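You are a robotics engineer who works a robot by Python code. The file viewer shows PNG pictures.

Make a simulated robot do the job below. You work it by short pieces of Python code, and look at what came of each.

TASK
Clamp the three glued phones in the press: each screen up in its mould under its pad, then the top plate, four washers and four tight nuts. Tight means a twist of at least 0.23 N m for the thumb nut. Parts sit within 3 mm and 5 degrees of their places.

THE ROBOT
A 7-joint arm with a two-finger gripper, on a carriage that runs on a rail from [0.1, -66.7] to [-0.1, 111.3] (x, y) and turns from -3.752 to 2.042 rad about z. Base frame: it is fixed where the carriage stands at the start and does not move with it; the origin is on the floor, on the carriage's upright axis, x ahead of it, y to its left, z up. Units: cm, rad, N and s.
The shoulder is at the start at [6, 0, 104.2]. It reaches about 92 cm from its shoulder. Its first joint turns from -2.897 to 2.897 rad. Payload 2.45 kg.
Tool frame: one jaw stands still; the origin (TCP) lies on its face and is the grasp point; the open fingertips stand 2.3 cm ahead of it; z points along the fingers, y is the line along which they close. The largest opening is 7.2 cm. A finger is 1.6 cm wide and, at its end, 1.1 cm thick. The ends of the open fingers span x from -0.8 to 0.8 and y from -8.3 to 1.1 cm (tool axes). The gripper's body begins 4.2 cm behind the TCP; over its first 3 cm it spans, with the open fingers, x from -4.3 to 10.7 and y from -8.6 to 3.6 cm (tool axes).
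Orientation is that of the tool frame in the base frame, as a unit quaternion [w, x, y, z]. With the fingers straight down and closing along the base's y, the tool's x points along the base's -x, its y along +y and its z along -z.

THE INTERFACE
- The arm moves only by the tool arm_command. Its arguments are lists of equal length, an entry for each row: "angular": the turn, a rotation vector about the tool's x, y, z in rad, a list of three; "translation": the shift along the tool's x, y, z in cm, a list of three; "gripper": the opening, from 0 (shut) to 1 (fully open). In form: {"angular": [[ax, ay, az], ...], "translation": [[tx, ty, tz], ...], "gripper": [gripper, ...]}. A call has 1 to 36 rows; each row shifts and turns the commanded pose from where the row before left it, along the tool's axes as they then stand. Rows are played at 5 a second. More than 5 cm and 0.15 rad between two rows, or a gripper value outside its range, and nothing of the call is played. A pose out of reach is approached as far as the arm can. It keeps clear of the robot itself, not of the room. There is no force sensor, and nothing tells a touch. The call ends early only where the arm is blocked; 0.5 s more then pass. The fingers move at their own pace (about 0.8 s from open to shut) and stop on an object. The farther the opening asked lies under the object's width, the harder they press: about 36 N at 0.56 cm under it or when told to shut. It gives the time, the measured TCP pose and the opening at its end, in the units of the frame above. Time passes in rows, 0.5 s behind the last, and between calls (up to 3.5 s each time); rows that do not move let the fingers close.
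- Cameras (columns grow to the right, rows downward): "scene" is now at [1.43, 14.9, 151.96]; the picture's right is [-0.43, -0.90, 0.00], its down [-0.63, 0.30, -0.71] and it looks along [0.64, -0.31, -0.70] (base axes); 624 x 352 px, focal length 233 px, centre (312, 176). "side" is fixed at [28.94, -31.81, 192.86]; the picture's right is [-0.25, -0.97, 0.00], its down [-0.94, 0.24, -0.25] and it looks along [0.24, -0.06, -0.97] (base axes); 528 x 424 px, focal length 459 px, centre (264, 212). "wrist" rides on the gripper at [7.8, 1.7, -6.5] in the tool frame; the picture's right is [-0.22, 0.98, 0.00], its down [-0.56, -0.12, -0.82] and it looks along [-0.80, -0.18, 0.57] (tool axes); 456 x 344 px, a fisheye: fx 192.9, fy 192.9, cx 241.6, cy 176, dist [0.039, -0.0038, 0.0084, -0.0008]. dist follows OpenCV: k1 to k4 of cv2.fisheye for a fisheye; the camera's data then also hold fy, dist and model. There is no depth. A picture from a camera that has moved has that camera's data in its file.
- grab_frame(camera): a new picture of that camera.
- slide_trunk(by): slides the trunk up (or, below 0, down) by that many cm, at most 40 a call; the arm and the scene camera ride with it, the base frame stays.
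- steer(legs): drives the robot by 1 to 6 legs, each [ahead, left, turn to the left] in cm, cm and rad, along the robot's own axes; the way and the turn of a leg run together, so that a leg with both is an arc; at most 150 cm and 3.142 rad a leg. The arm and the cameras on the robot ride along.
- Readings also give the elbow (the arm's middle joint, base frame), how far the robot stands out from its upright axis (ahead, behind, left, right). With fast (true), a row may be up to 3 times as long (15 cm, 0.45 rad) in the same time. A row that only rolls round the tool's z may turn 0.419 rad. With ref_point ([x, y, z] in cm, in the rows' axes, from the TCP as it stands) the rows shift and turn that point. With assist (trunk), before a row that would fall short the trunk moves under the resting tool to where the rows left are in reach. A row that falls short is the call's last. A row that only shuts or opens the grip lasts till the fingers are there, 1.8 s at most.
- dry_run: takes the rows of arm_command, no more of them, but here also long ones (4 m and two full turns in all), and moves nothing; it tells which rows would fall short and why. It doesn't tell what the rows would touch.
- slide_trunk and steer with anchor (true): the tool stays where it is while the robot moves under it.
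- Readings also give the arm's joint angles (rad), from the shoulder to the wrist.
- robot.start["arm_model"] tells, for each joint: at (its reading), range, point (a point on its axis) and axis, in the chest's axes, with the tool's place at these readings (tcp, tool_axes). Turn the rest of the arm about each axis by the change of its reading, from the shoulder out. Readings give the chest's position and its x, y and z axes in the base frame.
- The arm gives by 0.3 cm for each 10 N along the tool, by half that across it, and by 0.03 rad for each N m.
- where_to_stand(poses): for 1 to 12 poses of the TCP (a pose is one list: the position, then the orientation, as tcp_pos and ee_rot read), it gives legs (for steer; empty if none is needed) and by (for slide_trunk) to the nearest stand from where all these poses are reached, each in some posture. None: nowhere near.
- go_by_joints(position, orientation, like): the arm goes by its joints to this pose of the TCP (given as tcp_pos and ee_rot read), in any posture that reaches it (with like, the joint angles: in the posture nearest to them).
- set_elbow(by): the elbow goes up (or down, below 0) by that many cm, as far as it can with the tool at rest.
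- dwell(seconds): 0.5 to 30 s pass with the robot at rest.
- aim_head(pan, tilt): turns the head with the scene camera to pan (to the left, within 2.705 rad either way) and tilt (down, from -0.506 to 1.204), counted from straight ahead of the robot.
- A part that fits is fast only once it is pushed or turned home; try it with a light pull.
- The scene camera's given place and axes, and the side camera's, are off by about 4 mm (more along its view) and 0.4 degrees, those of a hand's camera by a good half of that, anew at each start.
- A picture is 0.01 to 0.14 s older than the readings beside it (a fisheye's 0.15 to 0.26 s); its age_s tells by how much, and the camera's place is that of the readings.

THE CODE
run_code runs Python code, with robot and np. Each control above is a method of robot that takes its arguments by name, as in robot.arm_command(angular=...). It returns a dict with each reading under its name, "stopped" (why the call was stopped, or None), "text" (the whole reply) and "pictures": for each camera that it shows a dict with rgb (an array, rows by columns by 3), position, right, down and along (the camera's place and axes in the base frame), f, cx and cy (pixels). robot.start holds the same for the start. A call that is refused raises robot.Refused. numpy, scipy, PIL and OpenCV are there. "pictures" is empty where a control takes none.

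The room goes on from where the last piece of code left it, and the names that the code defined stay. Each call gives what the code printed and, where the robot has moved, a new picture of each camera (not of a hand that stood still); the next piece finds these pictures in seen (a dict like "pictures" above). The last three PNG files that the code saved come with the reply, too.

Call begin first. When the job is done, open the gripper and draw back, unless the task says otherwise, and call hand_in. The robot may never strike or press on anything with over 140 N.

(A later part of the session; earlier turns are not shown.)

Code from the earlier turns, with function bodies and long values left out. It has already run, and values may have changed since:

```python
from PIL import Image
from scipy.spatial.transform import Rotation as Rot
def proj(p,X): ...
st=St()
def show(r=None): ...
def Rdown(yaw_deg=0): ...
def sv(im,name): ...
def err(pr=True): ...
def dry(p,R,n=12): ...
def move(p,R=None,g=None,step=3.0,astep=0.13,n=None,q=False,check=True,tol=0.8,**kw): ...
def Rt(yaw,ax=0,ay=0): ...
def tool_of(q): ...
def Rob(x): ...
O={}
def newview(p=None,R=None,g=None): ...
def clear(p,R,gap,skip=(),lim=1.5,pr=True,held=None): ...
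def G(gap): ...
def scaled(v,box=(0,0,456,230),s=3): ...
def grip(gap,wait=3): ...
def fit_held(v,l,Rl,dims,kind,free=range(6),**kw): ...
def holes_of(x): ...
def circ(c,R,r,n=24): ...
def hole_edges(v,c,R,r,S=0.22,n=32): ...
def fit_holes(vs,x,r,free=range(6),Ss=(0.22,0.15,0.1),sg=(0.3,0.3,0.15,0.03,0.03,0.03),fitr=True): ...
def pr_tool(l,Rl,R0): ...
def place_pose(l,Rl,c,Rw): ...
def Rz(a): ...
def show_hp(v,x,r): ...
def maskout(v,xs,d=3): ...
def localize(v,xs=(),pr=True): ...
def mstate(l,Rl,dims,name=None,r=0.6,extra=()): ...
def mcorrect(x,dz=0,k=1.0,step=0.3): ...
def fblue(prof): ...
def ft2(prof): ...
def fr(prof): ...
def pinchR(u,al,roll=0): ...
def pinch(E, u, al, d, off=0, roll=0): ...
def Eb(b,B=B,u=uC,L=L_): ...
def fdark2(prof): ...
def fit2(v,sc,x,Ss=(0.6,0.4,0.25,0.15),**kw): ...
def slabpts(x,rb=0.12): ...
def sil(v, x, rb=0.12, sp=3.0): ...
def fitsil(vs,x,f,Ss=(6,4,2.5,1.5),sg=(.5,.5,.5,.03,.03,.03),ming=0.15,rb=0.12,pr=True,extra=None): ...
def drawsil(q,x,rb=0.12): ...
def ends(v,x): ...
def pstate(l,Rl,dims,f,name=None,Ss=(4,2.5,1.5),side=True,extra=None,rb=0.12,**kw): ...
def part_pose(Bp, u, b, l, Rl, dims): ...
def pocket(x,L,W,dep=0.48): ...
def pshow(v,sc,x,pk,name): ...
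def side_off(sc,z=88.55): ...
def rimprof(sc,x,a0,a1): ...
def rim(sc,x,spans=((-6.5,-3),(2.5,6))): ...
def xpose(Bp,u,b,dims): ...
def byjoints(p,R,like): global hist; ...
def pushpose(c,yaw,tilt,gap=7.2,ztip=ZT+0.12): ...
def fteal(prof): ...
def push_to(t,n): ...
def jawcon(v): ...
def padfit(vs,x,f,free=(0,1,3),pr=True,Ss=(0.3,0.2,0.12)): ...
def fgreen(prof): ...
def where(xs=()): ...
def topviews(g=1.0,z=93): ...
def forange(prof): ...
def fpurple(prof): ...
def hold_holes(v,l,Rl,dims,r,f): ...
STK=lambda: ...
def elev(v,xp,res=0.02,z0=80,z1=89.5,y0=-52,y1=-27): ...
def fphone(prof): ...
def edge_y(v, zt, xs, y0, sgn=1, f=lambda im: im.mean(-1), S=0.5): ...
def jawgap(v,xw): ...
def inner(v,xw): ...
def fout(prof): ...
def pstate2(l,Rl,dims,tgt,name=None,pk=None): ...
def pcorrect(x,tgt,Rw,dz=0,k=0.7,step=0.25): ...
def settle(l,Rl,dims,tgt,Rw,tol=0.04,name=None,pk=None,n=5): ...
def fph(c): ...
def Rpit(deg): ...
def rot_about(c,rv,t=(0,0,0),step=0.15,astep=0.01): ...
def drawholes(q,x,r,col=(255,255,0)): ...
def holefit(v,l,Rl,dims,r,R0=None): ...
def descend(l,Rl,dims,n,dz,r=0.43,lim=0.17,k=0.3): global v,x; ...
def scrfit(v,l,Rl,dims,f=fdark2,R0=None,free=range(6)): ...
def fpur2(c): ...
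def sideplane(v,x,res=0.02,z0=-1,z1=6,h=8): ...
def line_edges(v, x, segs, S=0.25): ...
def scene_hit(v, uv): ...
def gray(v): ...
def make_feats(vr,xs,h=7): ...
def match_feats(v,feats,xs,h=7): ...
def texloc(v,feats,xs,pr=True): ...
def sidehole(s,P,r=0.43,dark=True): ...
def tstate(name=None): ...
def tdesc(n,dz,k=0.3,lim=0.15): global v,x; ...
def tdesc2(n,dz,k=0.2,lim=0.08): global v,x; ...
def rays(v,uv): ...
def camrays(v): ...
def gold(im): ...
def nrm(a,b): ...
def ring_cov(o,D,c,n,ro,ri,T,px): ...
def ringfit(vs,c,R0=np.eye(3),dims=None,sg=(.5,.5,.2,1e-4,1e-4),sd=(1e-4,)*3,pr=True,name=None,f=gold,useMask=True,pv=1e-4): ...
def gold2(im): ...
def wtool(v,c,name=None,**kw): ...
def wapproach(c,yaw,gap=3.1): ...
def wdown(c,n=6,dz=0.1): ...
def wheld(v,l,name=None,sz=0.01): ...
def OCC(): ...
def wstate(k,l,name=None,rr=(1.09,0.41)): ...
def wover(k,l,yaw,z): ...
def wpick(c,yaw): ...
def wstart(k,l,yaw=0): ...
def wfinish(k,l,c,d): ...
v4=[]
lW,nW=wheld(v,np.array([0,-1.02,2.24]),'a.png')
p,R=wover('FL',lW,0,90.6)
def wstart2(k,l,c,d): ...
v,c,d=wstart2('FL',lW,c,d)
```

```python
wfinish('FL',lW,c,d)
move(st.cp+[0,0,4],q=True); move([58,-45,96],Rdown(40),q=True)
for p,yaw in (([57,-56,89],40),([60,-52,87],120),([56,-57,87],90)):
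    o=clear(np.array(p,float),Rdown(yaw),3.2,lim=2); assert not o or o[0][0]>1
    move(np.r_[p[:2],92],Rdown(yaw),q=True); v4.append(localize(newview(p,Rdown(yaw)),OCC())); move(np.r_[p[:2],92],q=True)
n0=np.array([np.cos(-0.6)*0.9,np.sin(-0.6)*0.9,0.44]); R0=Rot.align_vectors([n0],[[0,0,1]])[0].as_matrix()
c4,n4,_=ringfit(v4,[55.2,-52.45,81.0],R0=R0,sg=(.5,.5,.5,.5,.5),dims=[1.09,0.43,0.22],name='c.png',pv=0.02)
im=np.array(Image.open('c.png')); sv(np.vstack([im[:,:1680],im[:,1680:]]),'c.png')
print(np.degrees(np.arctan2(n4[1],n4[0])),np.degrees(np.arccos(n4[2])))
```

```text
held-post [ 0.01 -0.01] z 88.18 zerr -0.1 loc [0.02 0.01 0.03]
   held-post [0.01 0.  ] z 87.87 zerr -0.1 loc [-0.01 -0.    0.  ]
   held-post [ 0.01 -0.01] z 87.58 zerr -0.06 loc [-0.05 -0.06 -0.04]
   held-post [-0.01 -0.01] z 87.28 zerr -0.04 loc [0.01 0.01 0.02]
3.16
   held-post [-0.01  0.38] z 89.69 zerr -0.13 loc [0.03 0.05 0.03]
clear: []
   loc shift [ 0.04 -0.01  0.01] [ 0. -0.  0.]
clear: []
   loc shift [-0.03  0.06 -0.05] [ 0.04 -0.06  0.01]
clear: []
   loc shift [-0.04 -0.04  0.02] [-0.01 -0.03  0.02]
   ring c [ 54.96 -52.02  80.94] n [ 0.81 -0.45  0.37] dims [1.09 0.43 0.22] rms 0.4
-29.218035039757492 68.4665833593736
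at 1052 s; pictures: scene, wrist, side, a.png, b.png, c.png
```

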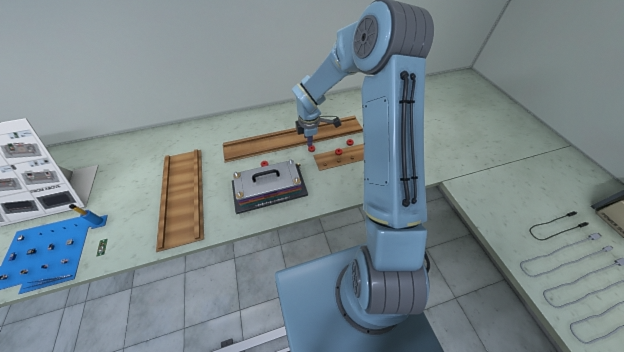

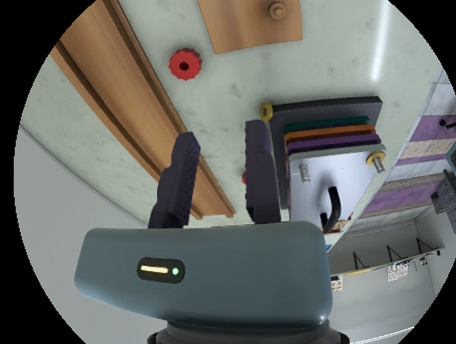

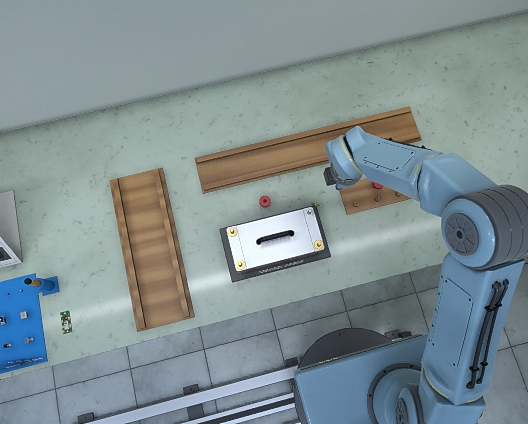

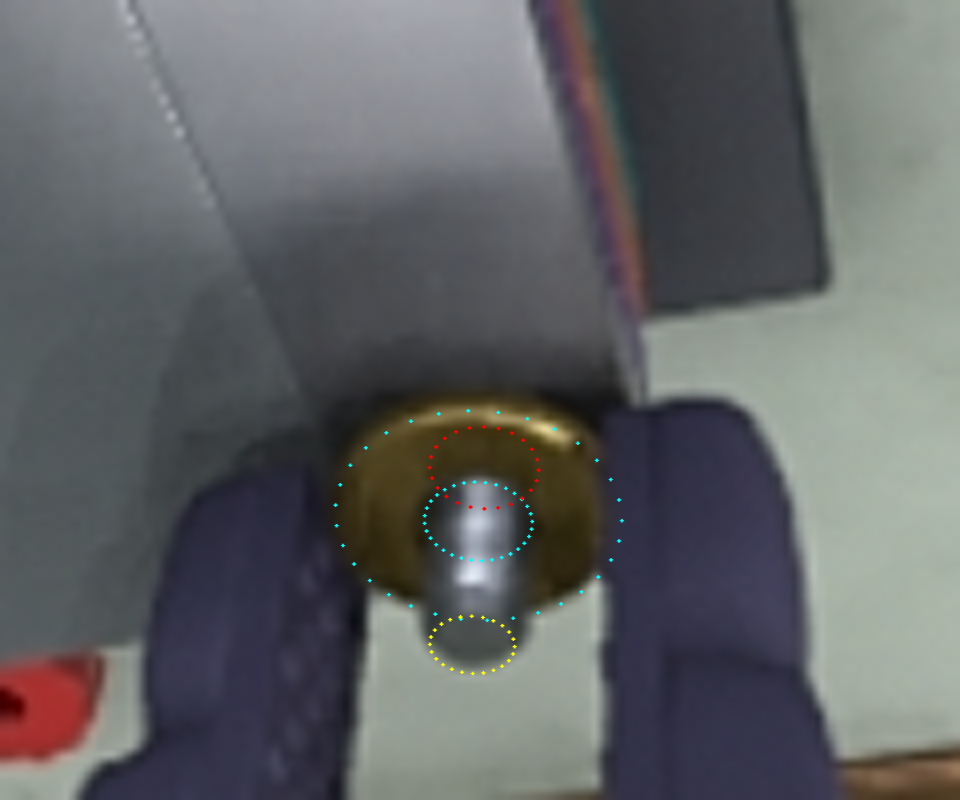

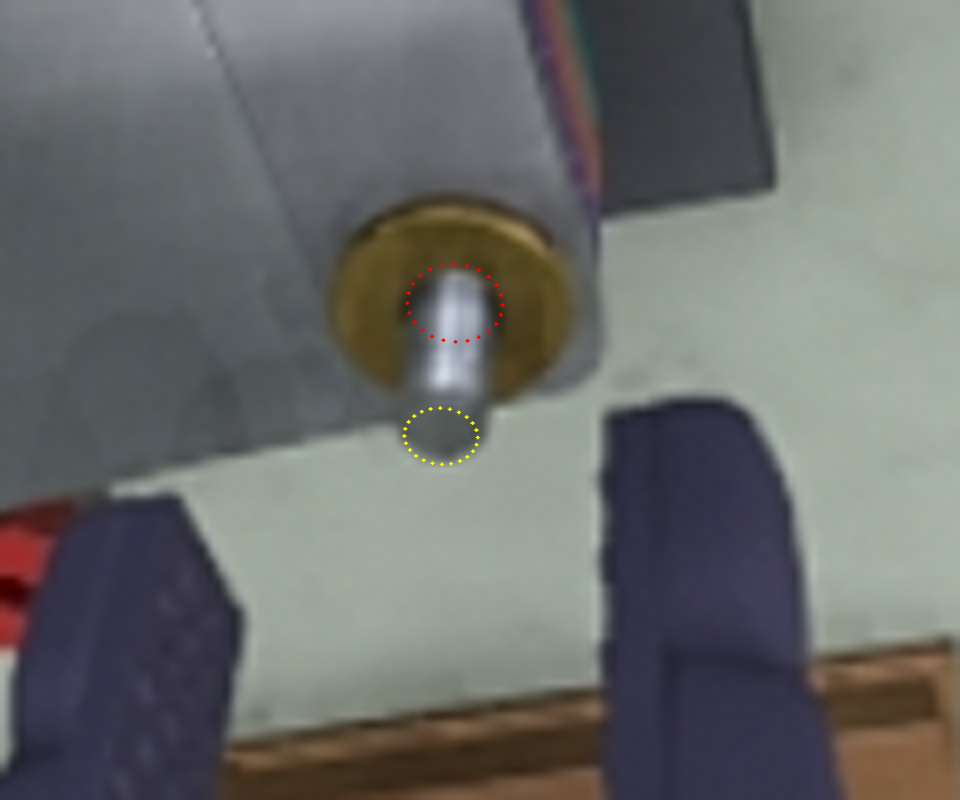

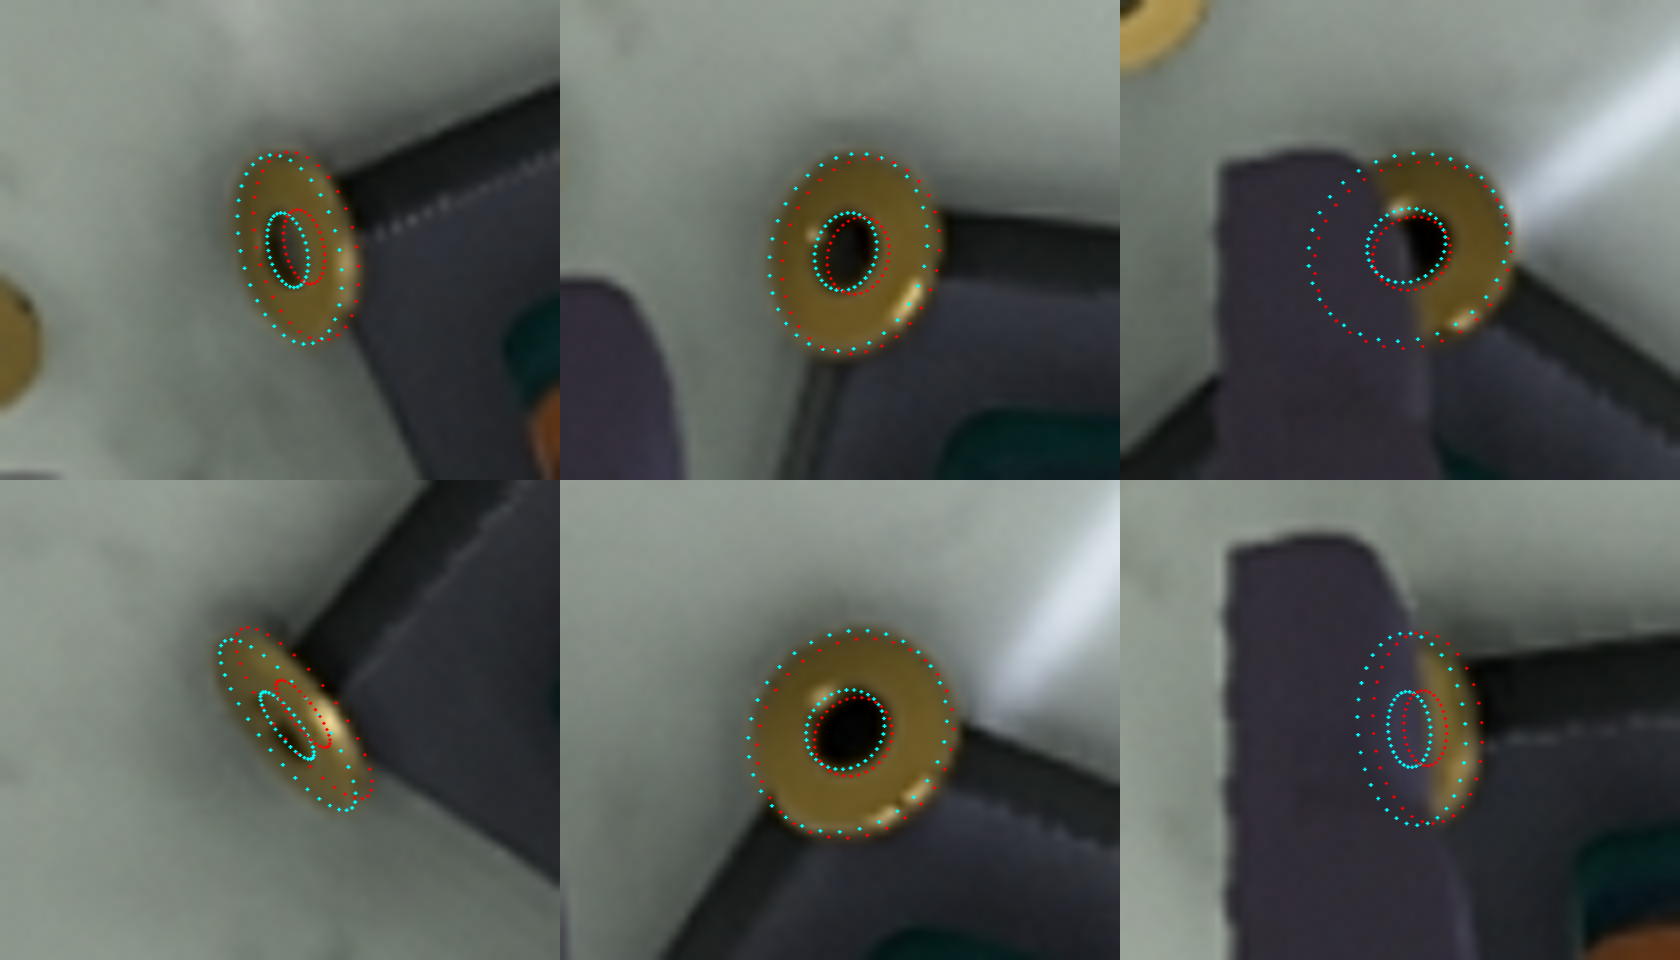

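```python
cm=c4-n4*0.11; az=np.degrees(np.arctan2(n4[1],n4[0]))
R4=Rt(az,0,25); print(R4.round(2))
l4=np.array([0.3,-1.1-0.25,2.15])
p4=cm-R4@l4
clear(p4,R4,3.0,skip=['w4'],lim=2); clear(cm-R4@[0.3,-1.05,2.15],R4,2.1,skip=['w4'],lim=1)
move([57,-54,95],Rdown(30),q=True); move([58,-53,94],Rdown(az),g=G(3.0),q=True)
print(dry(p4-R4[:,2]*5,R4,10)); clear(p4-R4[:,2]*5,R4,3.0,lim=3)
```

```text
[[-0.79  0.49 -0.37]
 [ 0.44  0.87  0.21]
 [ 0.42  0.   -0.91]]
clear: [(0.29, 'fix', 'base'), (0.29, 'fix', 'table'), (0.29, 'mov', 'table'), (1.04, 'mov', 'base'), (2.0, 'fix', 'mT')]
clear: [(0.15, 'fix', 'base'), (0.29, 'fix', 'table'), (0.29, 'mov', 'table'), (0.52, 'mov', 'base')]
every row is in reach
clear: []
at 1056 s; pictures: scene, wrist, side
```

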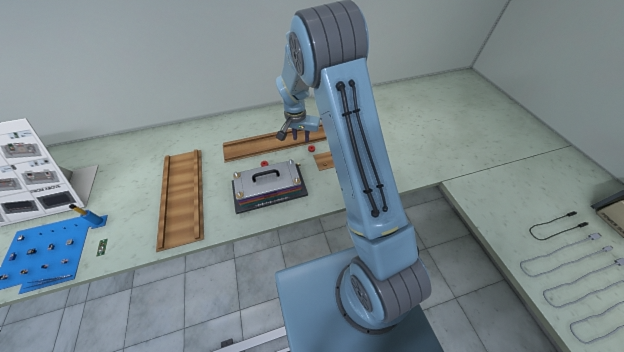

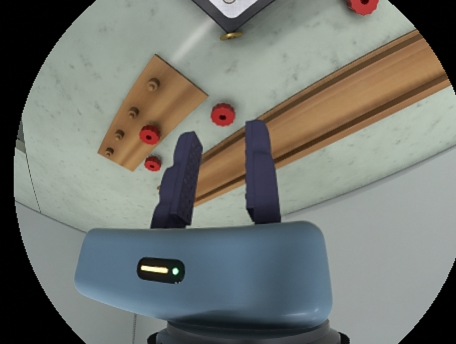

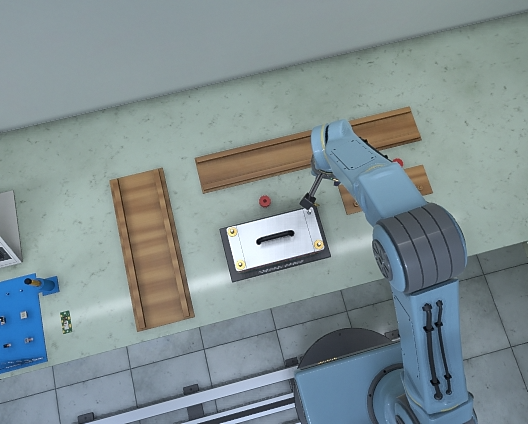

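```python
move(p4-R4[:,2]*6,R4,q=True); move(p4-R4[:,2]*2,R4,step=1.5,q=True); show(st.r)
def w4state(name):
    v=localize(newview(),OCC()); p,R=tool_of(v); print('   model in tool',(R.T@(cm-p)).round(2))
    c,n,_=ringfit([v],c4,R0=Rot.align_vectors([n4],[[0,0,1]])[0].as_matrix(),sg=(.15,.15,.03,.03,.03),dims=[1.09,0.43,0.22],name=name); l=R.T@(c-n*0.11-p); print('   seen in tool',l.round(2)); return v,l
v,l=w4state('a.png')
```

```text
t 1058.5 tcp [57.35, -51.86, 84.39] z [-0.37, 0.21, -0.905] y [0.492, 0.871, 0.001] gap 3.03 J [0.003, 0.962, 0.038, 1.532, -0.11, 1.22, 0.063] stop None
   loc shift [-0.02  0.02 -0.01] [0.   0.   0.01]
   model in tool [ 0.4  -1.27  4.03]
   ring c [ 54.98 -52.07  80.94] n [ 0.82 -0.42  0.39] dims [1.09 0.43 0.22] rms 0.27
   seen in tool [ 0.35 -1.31  4.02]
at 1059 s; pictures: scene, wrist, side, a.png
```

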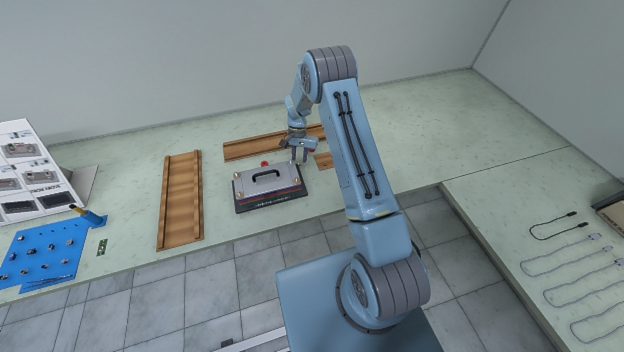

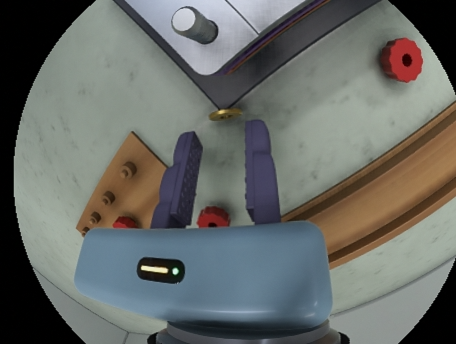

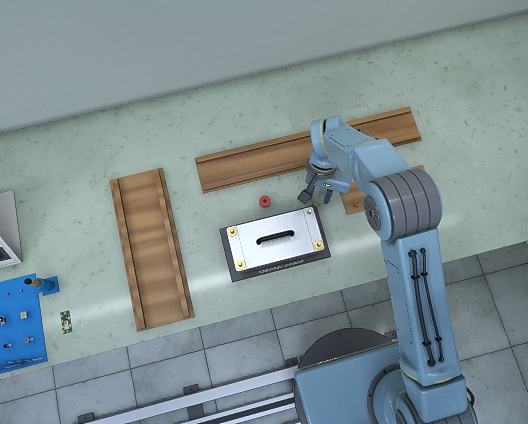

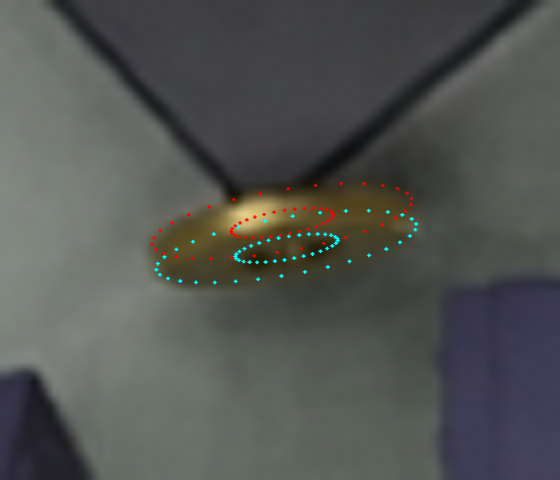

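```python
move(st.cp+R4@[0.03,0.02,1.2],step=0.5,q=True); v,l=w4state('a.png')
move(st.cp+R4@[l[0]-0.33,l[1]+1.25,l[2]-2.15],step=0.3,q=True); v,l=w4state('a.png'); err()
move(st.cp+R4@[0,l[1]+1.12,0],step=0.3,q=True); v,l=w4state('b.png'); err()
```

```text
loc shift [-0.04 -0.09  0.04] [-0.01 -0.   -0.06]
   model in tool [ 0.42 -1.35  2.73]
   ring c [ 54.98 -52.08  80.93] n [ 0.81 -0.43  0.4 ] dims [1.09 0.43 0.22] rms 0.3
   seen in tool [ 0.38 -1.39  2.72]
   loc shift [-0.02  0.01 -0.01] [ 0.  0. -0.]
   model in tool [ 0.37 -1.3   2.2 ]
   ring c [ 54.98 -52.09  80.93] n [ 0.81 -0.43  0.41] dims [1.09 0.43 0.22] rms 0.29
   seen in tool [ 0.33 -1.36  2.2 ]
   err [ 0.16  0.04 -0.23] ang [0.0009, 0.0032, -0.0037]
   loc shift [-0.02 -0.04  0.01] [-0.   -0.   -0.05]
   model in tool [ 0.36 -0.97  2.22]
   ring c [ 54.98 -52.13  80.94] n [ 0.8  -0.44  0.4 ] dims [1.09 0.43 0.22] rms 0.28
   seen in tool [ 0.29 -1.05  2.19]
   err [ 0.07  0.05 -0.23] ang [0.0004, 0.0014, -0.0038]
at 1063 s; pictures: scene, wrist, side, a.png, b.png
```

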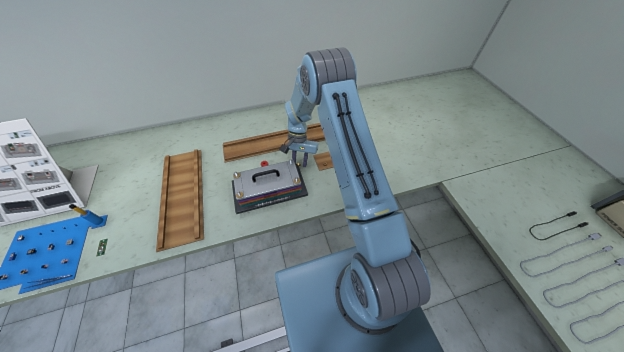

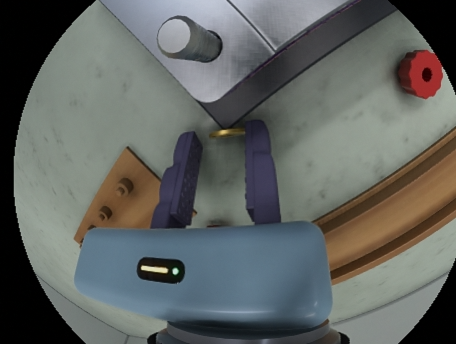

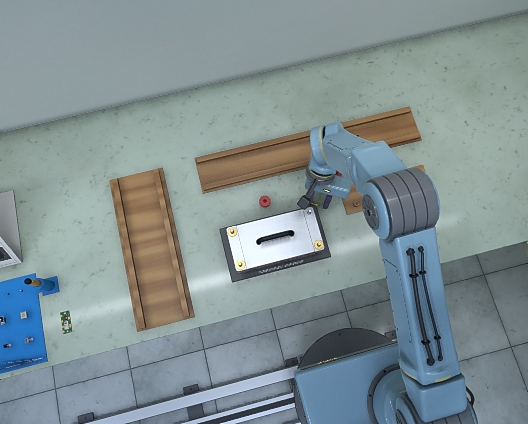

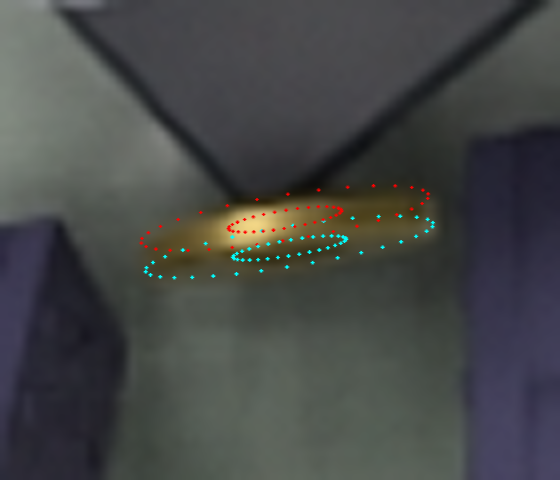

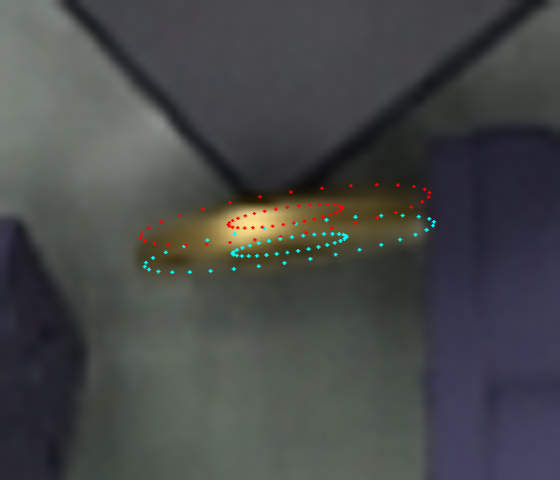

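```python
move(st.cp+R4@[0,0,0.07],q=True)
print(grip(2.5,2),grip(1.8,4))
v=newview(); sv(scaled(v,(170,80,290,180),7)['rgb'],'a.png')
move(st.cp+n4*0.8+[0,0,0.1],step=0.2,q=True); move(st.cp+n4*1.5+[0,0,2.5],step=0.8,q=True)
v=newview(); sv(scaled(v,(170,80,290,180),7)['rgb'],'b.png'); print(v['gap'])
```

```text
2.53 2.08
2.08
at 1069 s; pictures: scene, wrist, side, a.png, b.png
```

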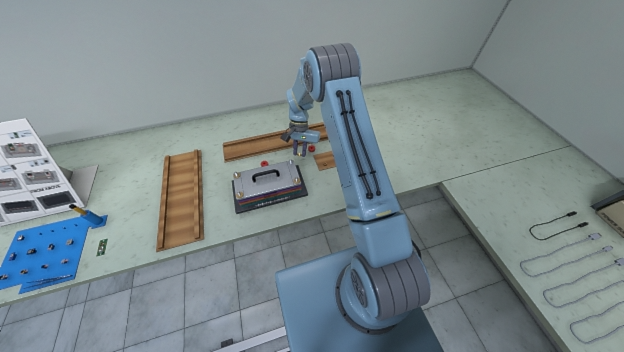

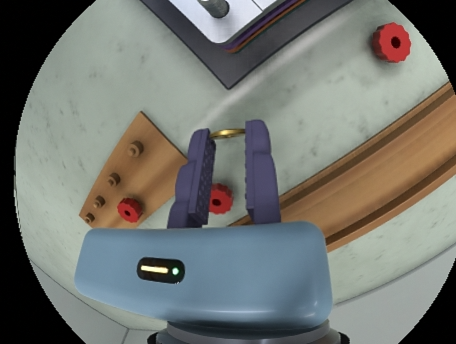

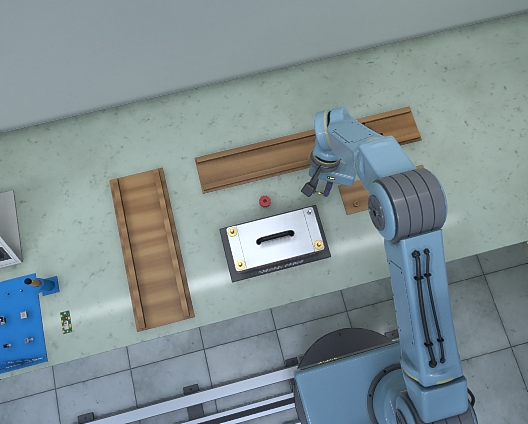

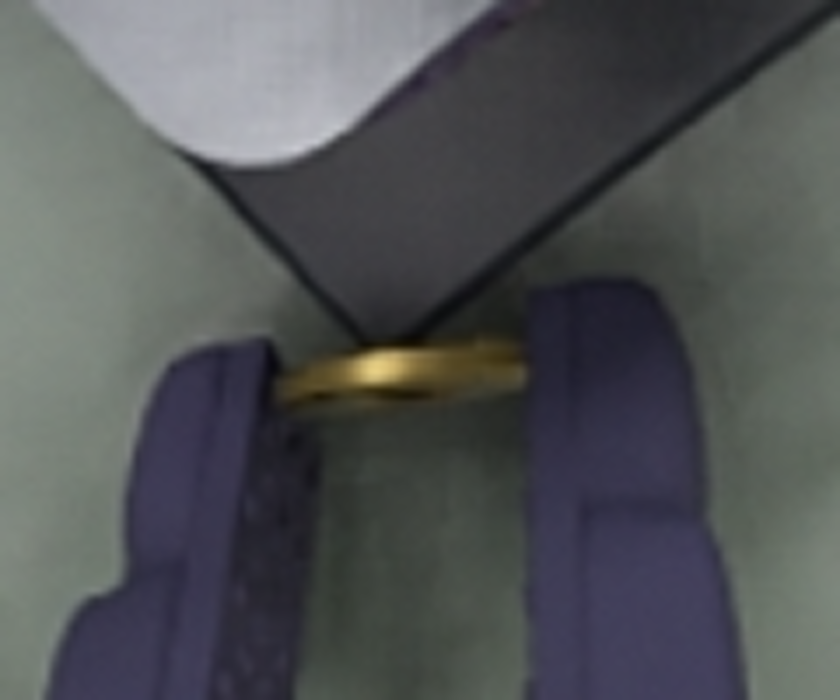

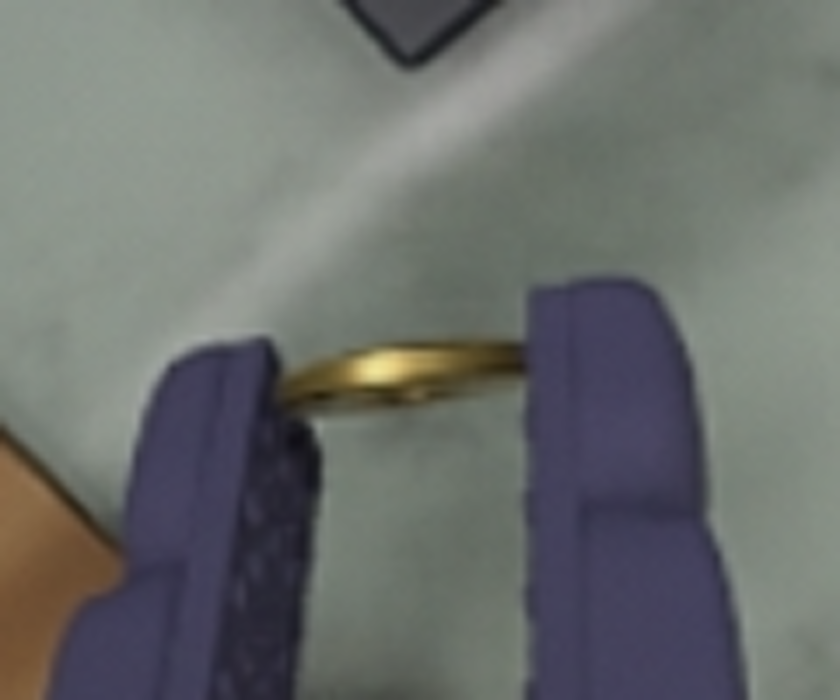

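```python
lw=np.array([0.3,-1.02,2.13]); R5=Rt(0,0,-25); p5=np.array([43,-80,80.45])-R5@lw
clear(p5,R5,3.0,lim=3)
move([58,-56,95],R4,q=True); move([48,-74,94],Rdown(0),q=True); move(p5+[0,0,4],R5,q=True); move(p5+[0,0,0.4],R5,step=1,q=True)
for i in range(5):
    move(st.cp+[0,0,-0.12],q=True); v=newview(); ze=tool_of(v)[0][2]-st.cp[2]; print(round(ze,2),(tool_of(v)[0]+R5@lw).round(2))
    if (tool_of(v)[0]+R5@lw)[2]<80.42 or ze>0.1: break
sv(scaled(v,(170,80,290,180),7)['rgb'],'a.png')
print(grip(3.3,3)); move(st.cp+[0,0.35,0.1],q=True); move(st.cp+[0,0,4],step=1,q=True)
v=newview([43,-78.6,86.5],Rdown(0)); c,_,_=ringfit([v],[43,-80,80.07],f=gold2,sg=(.7,.7,.02,1e-4,1e-4),name='b.png')
```

```text
clear: [(0.08, 'fix', 'table'), (0.08, 'mov', 'table')]
-0.26 [ 42.92 -79.96  80.47]
-0.18 [ 42.96 -80.08  80.43]
-0.11 [ 42.87 -80.    80.38]
3.27
   ring c [ 42.74 -80.12  80.02] n [ 0. -0.  1.] dims [1.09 0.41 0.2 ] rms 0.45
at 1081 s; pictures: scene, wrist, side, a.png, b.png
```

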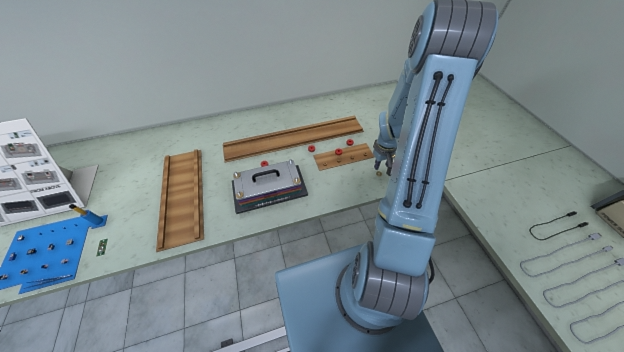

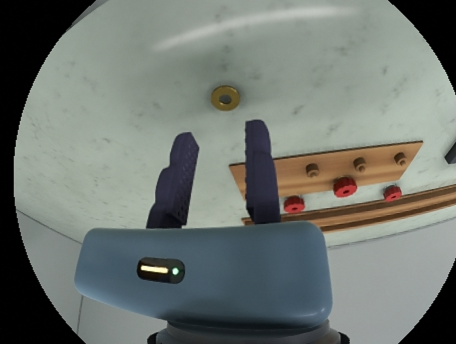

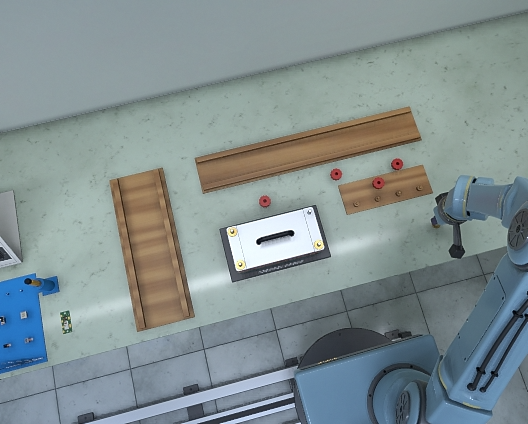

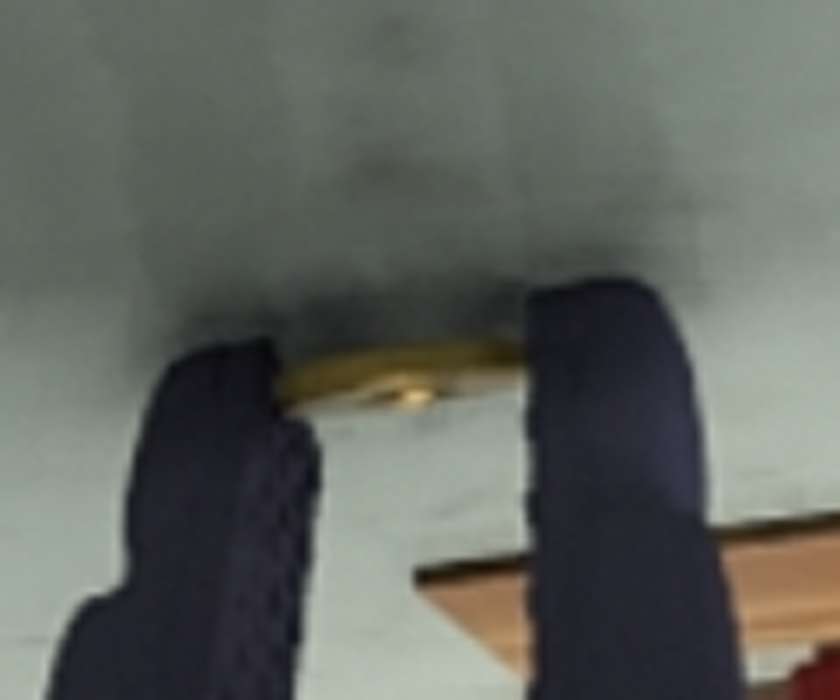

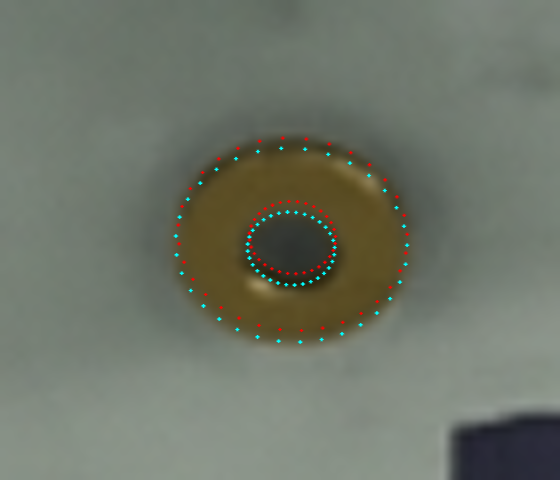

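```python
O.pop('w4')
lW,nW=wpick([c[0],c[1],80.07],0)
p,R=wover('FR',lW,0,90.6)
move(np.r_[st.cp[:2],95],q=True); move(np.r_[p[:2],95],R,q=True); move(p,R,step=1,q=True)
v,c,d=wstate('FR',lW,'b.png')
move(st.cp+np.r_[-d*0.8,-(c[2]-89.15)],step=0.6,q=True); v,c,d=wstate('FR',lW,'c.png')
```

```text
clear: [(-0.05, 'fix', 'table'), (-0.05, 'mov', 'table')]
[ 0.01 -1.32  2.41]
cmd 82.65 z 82.45 l [ 0.02 -1.32  2.31] uv [224.57 134.97]
cmd 82.55 z 82.31 l [ 0.01 -1.33  2.17] uv [224.34 136.66]
cmd 82.45 z 82.28 l [ 0.01 -1.34  2.15] uv [224.07 136.95]
cmd 82.35 z 82.28 l [-0.01 -1.32  2.17] uv [224.54 136.89]
cmd 82.25 z 82.28 l [ 0.01 -1.31  2.15] uv [224.51 136.88]
2.41 2.09
   held [-0.11 -1.02  2.24] n [-0.    0.02 -1.  ] gap 2.09
Traceback (most recent call last):
  File "code176", line 6, in <module>
    v,c,d=wstate('FR',lW,'b.png')
          ~~~~~~^^^^^^^^^^^^^^^^^
  File "code159", line 8, in wstate
    v=localize(newview(),OCC(),pr=False); p,R=tool_of(v); c=p+R@l; d=c[:2]-posts()[k]
  File "code37", line 9, in localize
    xb=fitbox(O['base'],'base',[maskout(v,xs)],free=range(6),prior=[.07,.07,.08,.002,.002,.002,1,1,1,1],Ss=(0.3,0.2),pv=0.001,pr=False)
  File "code18", line 52, in fitbox
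    U,N,E=edges(x,kind,vs,S,**kw); ids=np.unique(E[:,0]).astype(int)
                                                 ~^^^^^
IndexError: too many indices for array: array is 1-dimensional, but 2 were indexed
at 1098 s; pictures: scene, wrist, side, a.png
```

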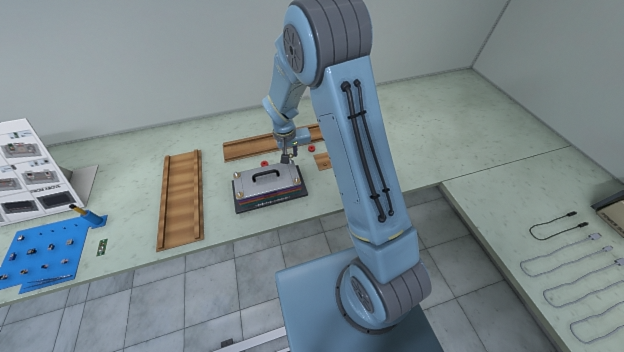

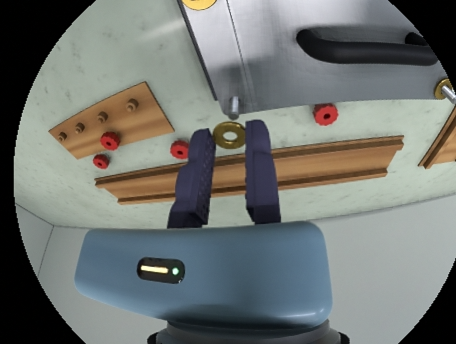

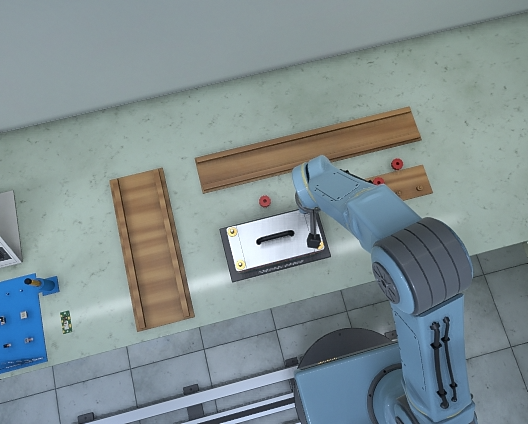

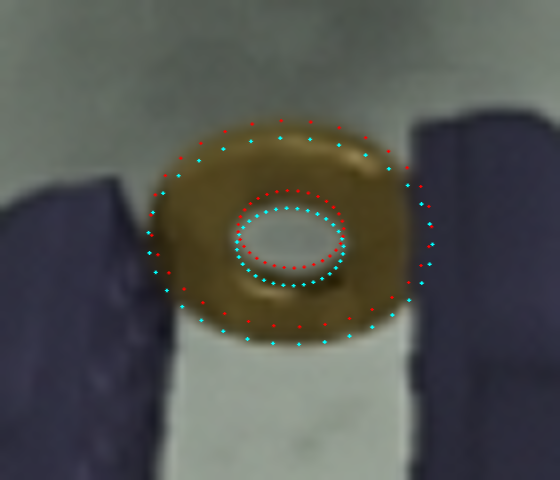

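```python
p,R=wover('FR',lW,70,90.6); clear(p-[0,0,3.5],R,3.2,skip=['top','posts'],lim=2)
move(st.cp+[0,0,1.5],q=True); move(p+[0,0,1.5],R,q=True); move(p,R,step=1,q=True)
v,c,d=wstate('FR',lW,'b.png')
move(st.cp+np.r_[-d*0.8,-(c[2]-89.15)],step=0.6,q=True); v,c,d=wstate('FR',lW,'c.png')
```

```text
clear: [(1.81, 'fix', 'mP'), (1.84, 'fix', 'padP'), (1.96, 'mov', 'mP')]
   held-post [ 0.1  -0.04] z 90.41 zerr -0.19 loc [ 0.03  0.02 -0.08]
   held-post [ 0.09 -0.09] z 89.11 zerr -0.22 loc [-0.05  0.04 -0.06]
at 1104 s; pictures: scene, wrist, side, b.png, c.png
```

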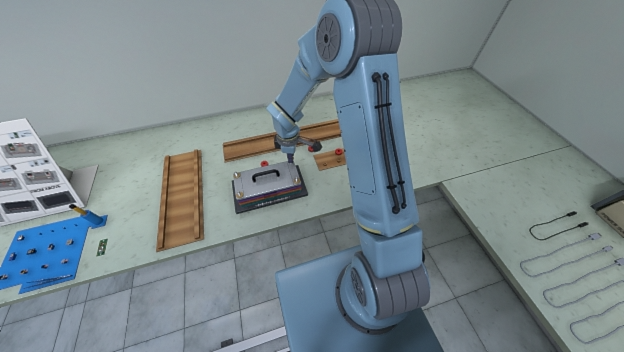

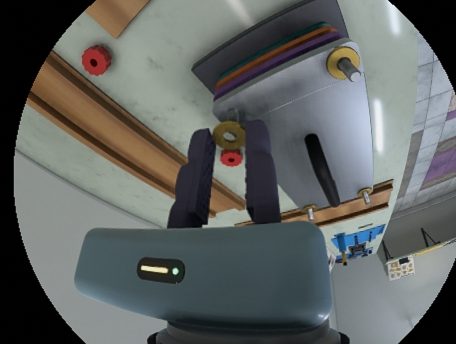

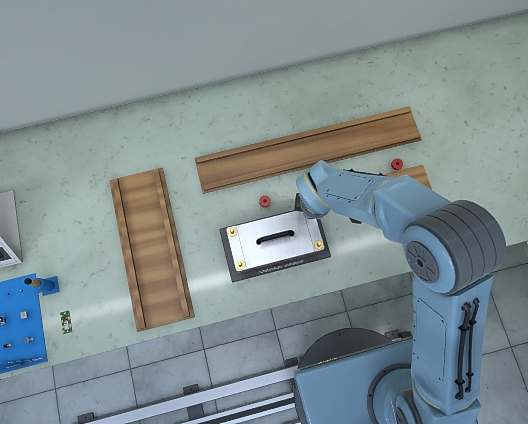

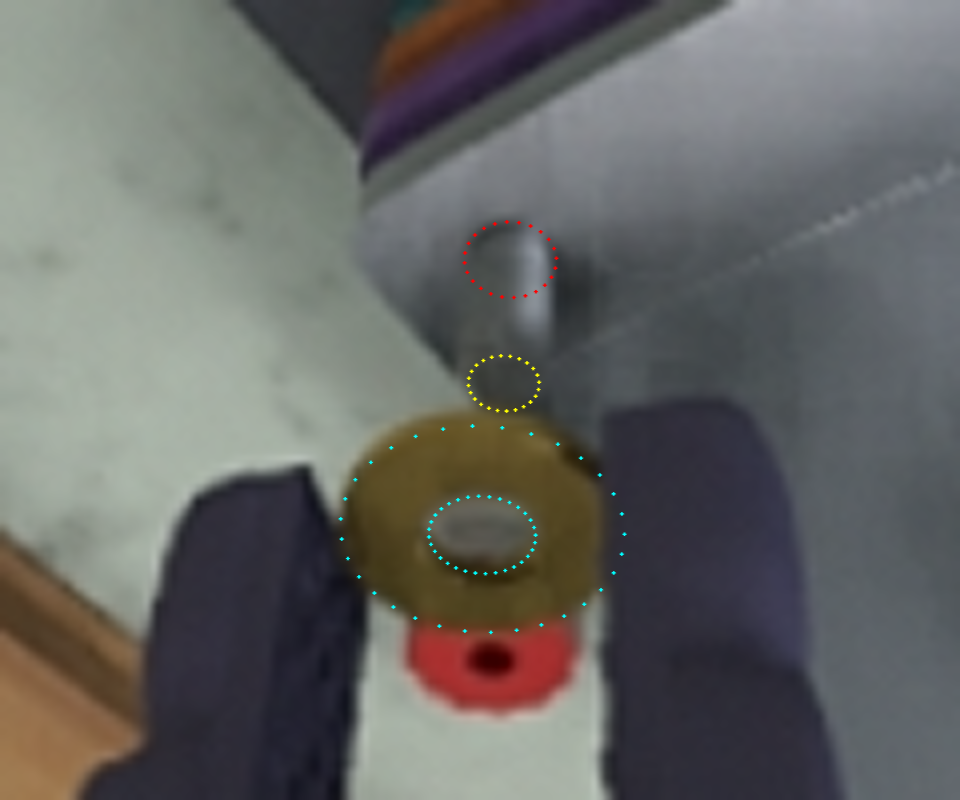

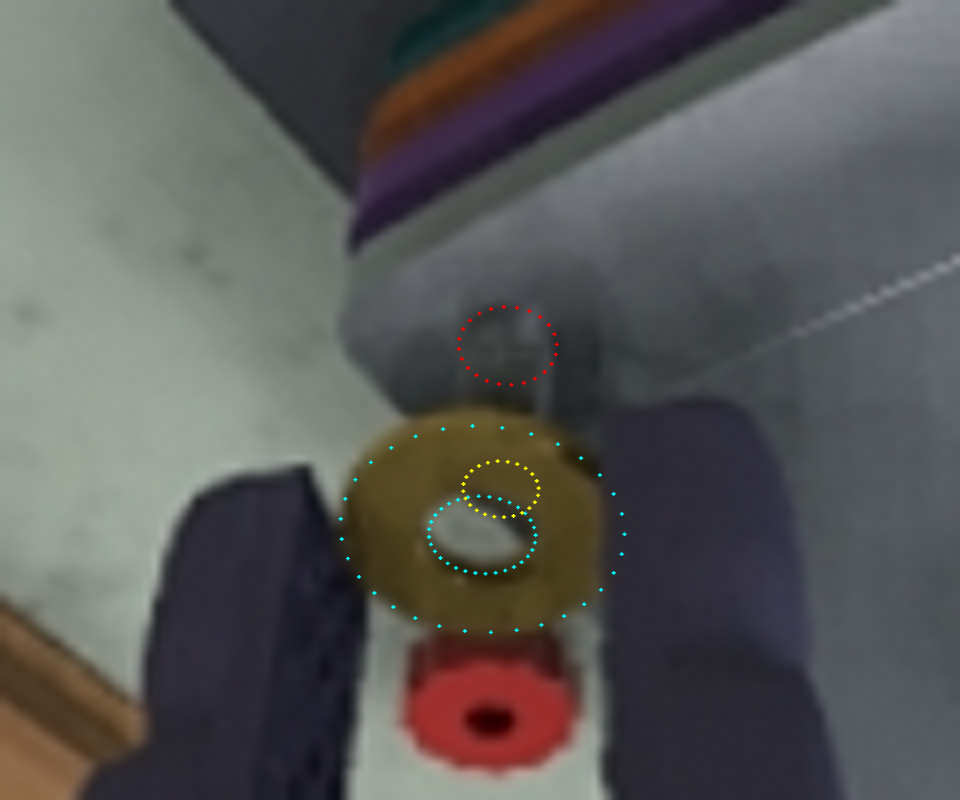

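```python
v,c,d=wstart2('FR',lW,c,d)
```

```text
held-post [-0.01 -0.05] z 89.11 zerr -0.23 loc [ 0.04 -0.06 -0.02]
   held-post [0.03 0.08] z 89.12 zerr -0.22 loc [-0.04  0.04 -0.03]
   held-post [ 0.01 -0.02] z 89.13 zerr -0.21 loc [-0.07  0.01 -0.07]
   held-post [-0.05 -0.01] z 88.96 zerr -0.18 loc [-0.04 -0.05 -0.03]
   held-post [-0.05 -0.  ] z 88.73 zerr -0.21 loc [-0.01 -0.07 -0.05]
   held-post [ 0.05 -0.03] z 88.54 zerr -0.2 loc [-0.04 -0.04 -0.04]
at 1110 s; pictures: scene, wrist, side, b.png
```

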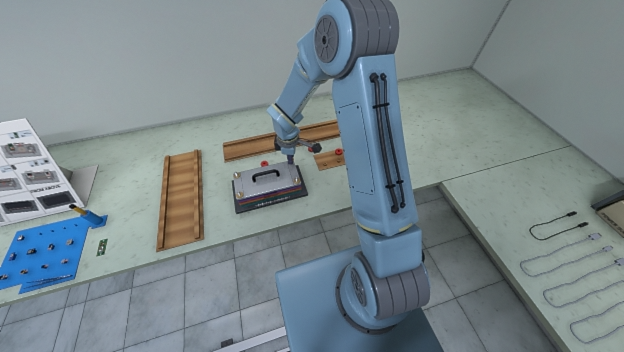

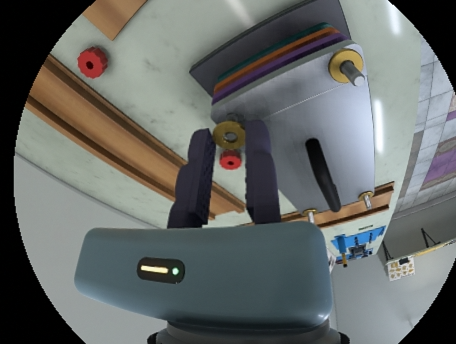

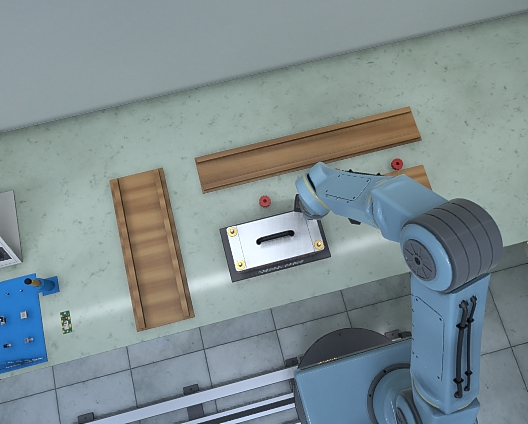

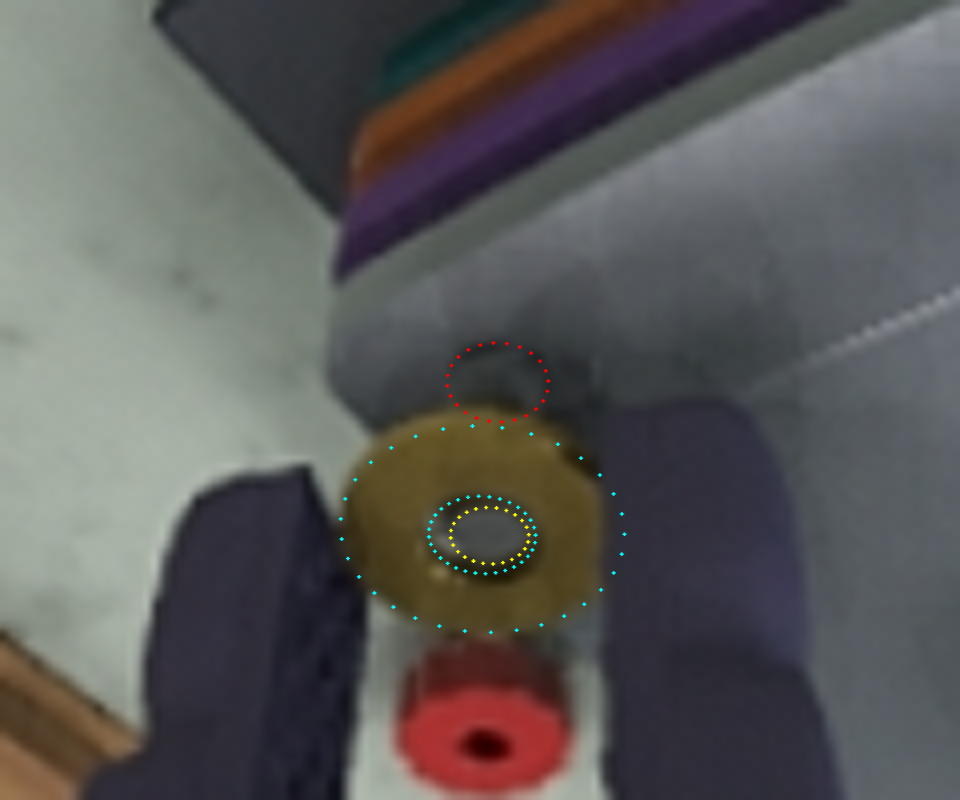

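```python
wfinish('FR',lW,c,d)
move(st.cp+[0,0,4],q=True)
print([ (k,O[k].round(2)) for k in ('n1','n2','n3','n4')])
N2=np.array([61.2,-59.34,81.19])
vn=[]
for p,R in (([60,-60,88],Rdown(80)),([60.3,-58,87],Rdown(30)),([60,-59.5,85.3],Rt(45,0,-25))):
    o=clear(np.array(p,float),R,4.5,lim=2); assert not o or o[0][0]>0.6
move([59,-58,95],Rdown(70),g=G(4.5),q=True)
for p,R in (([60,-60,88],Rdown(80)),([60.3,-58,87],Rdown(30)),([60,-59.5,85.3],Rt(45,0,-25))):
    vn.append(newview(p,R))
move(st.cp+[0,0,5],Rdown(45),q=True)
ims=[]
for v in vn:
    u=proj(v,N2[None])[0].astype(int); ims.append(scaled(v,(u[0]-35,u[1]-35,u[0]+35,u[1]+35),7)['rgb'])
sv(np.hstack(ims),'c.png')
```

```text
held-post [0.06 0.03] z 88.21 zerr -0.21 loc [ 0.02  0.03 -0.03]
   held-post [-0.03  0.05] z 87.91 zerr -0.19 loc [ 0.01 -0.03  0.05]
   held-post [-0.03  0.04] z 87.6 zerr -0.18 loc [-0.03  0.01  0.  ]
   held-post [-0.03 -0.01] z 87.19 zerr -0.27 loc [ 0.01  0.03 -0.07]
3.17
   held-post [-0.52  0.11] z 89.79 zerr -0.17 loc [-0.05 -0.02 -0.04]
[('n1', array([ 58.79, -39.88,  81.8 ,   0.  ,   0.  ,   0.  ,   3.  ,   3.  ,   1.8 ,   1.5 ])), ('n2', array([ 61.2 , -59.34,  81.84,   0.  ,   0.  ,   0.  ,   3.  ,   3.  ,   1.8 ,   1.5 ])), ('n3', array([ 56.09, -68.99,  82.07,   0.  ,   0.  ,   0.  ,   3.  ,   3.  ,   1.8 ,   1.5 ])), ('n4', array([ 59.9 , -75.34,  81.81,   0.  ,   0.  ,   0.  ,   3.  ,   3.  ,   1.8 ,   1.5 ]))]
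clear: []
clear: []
clear: [(1.03, 'fix', 'n2'), (1.87, 'mov', 'railF')]
at 1126 s; pictures: scene, wrist, side, a.png, b.png, c.png
```

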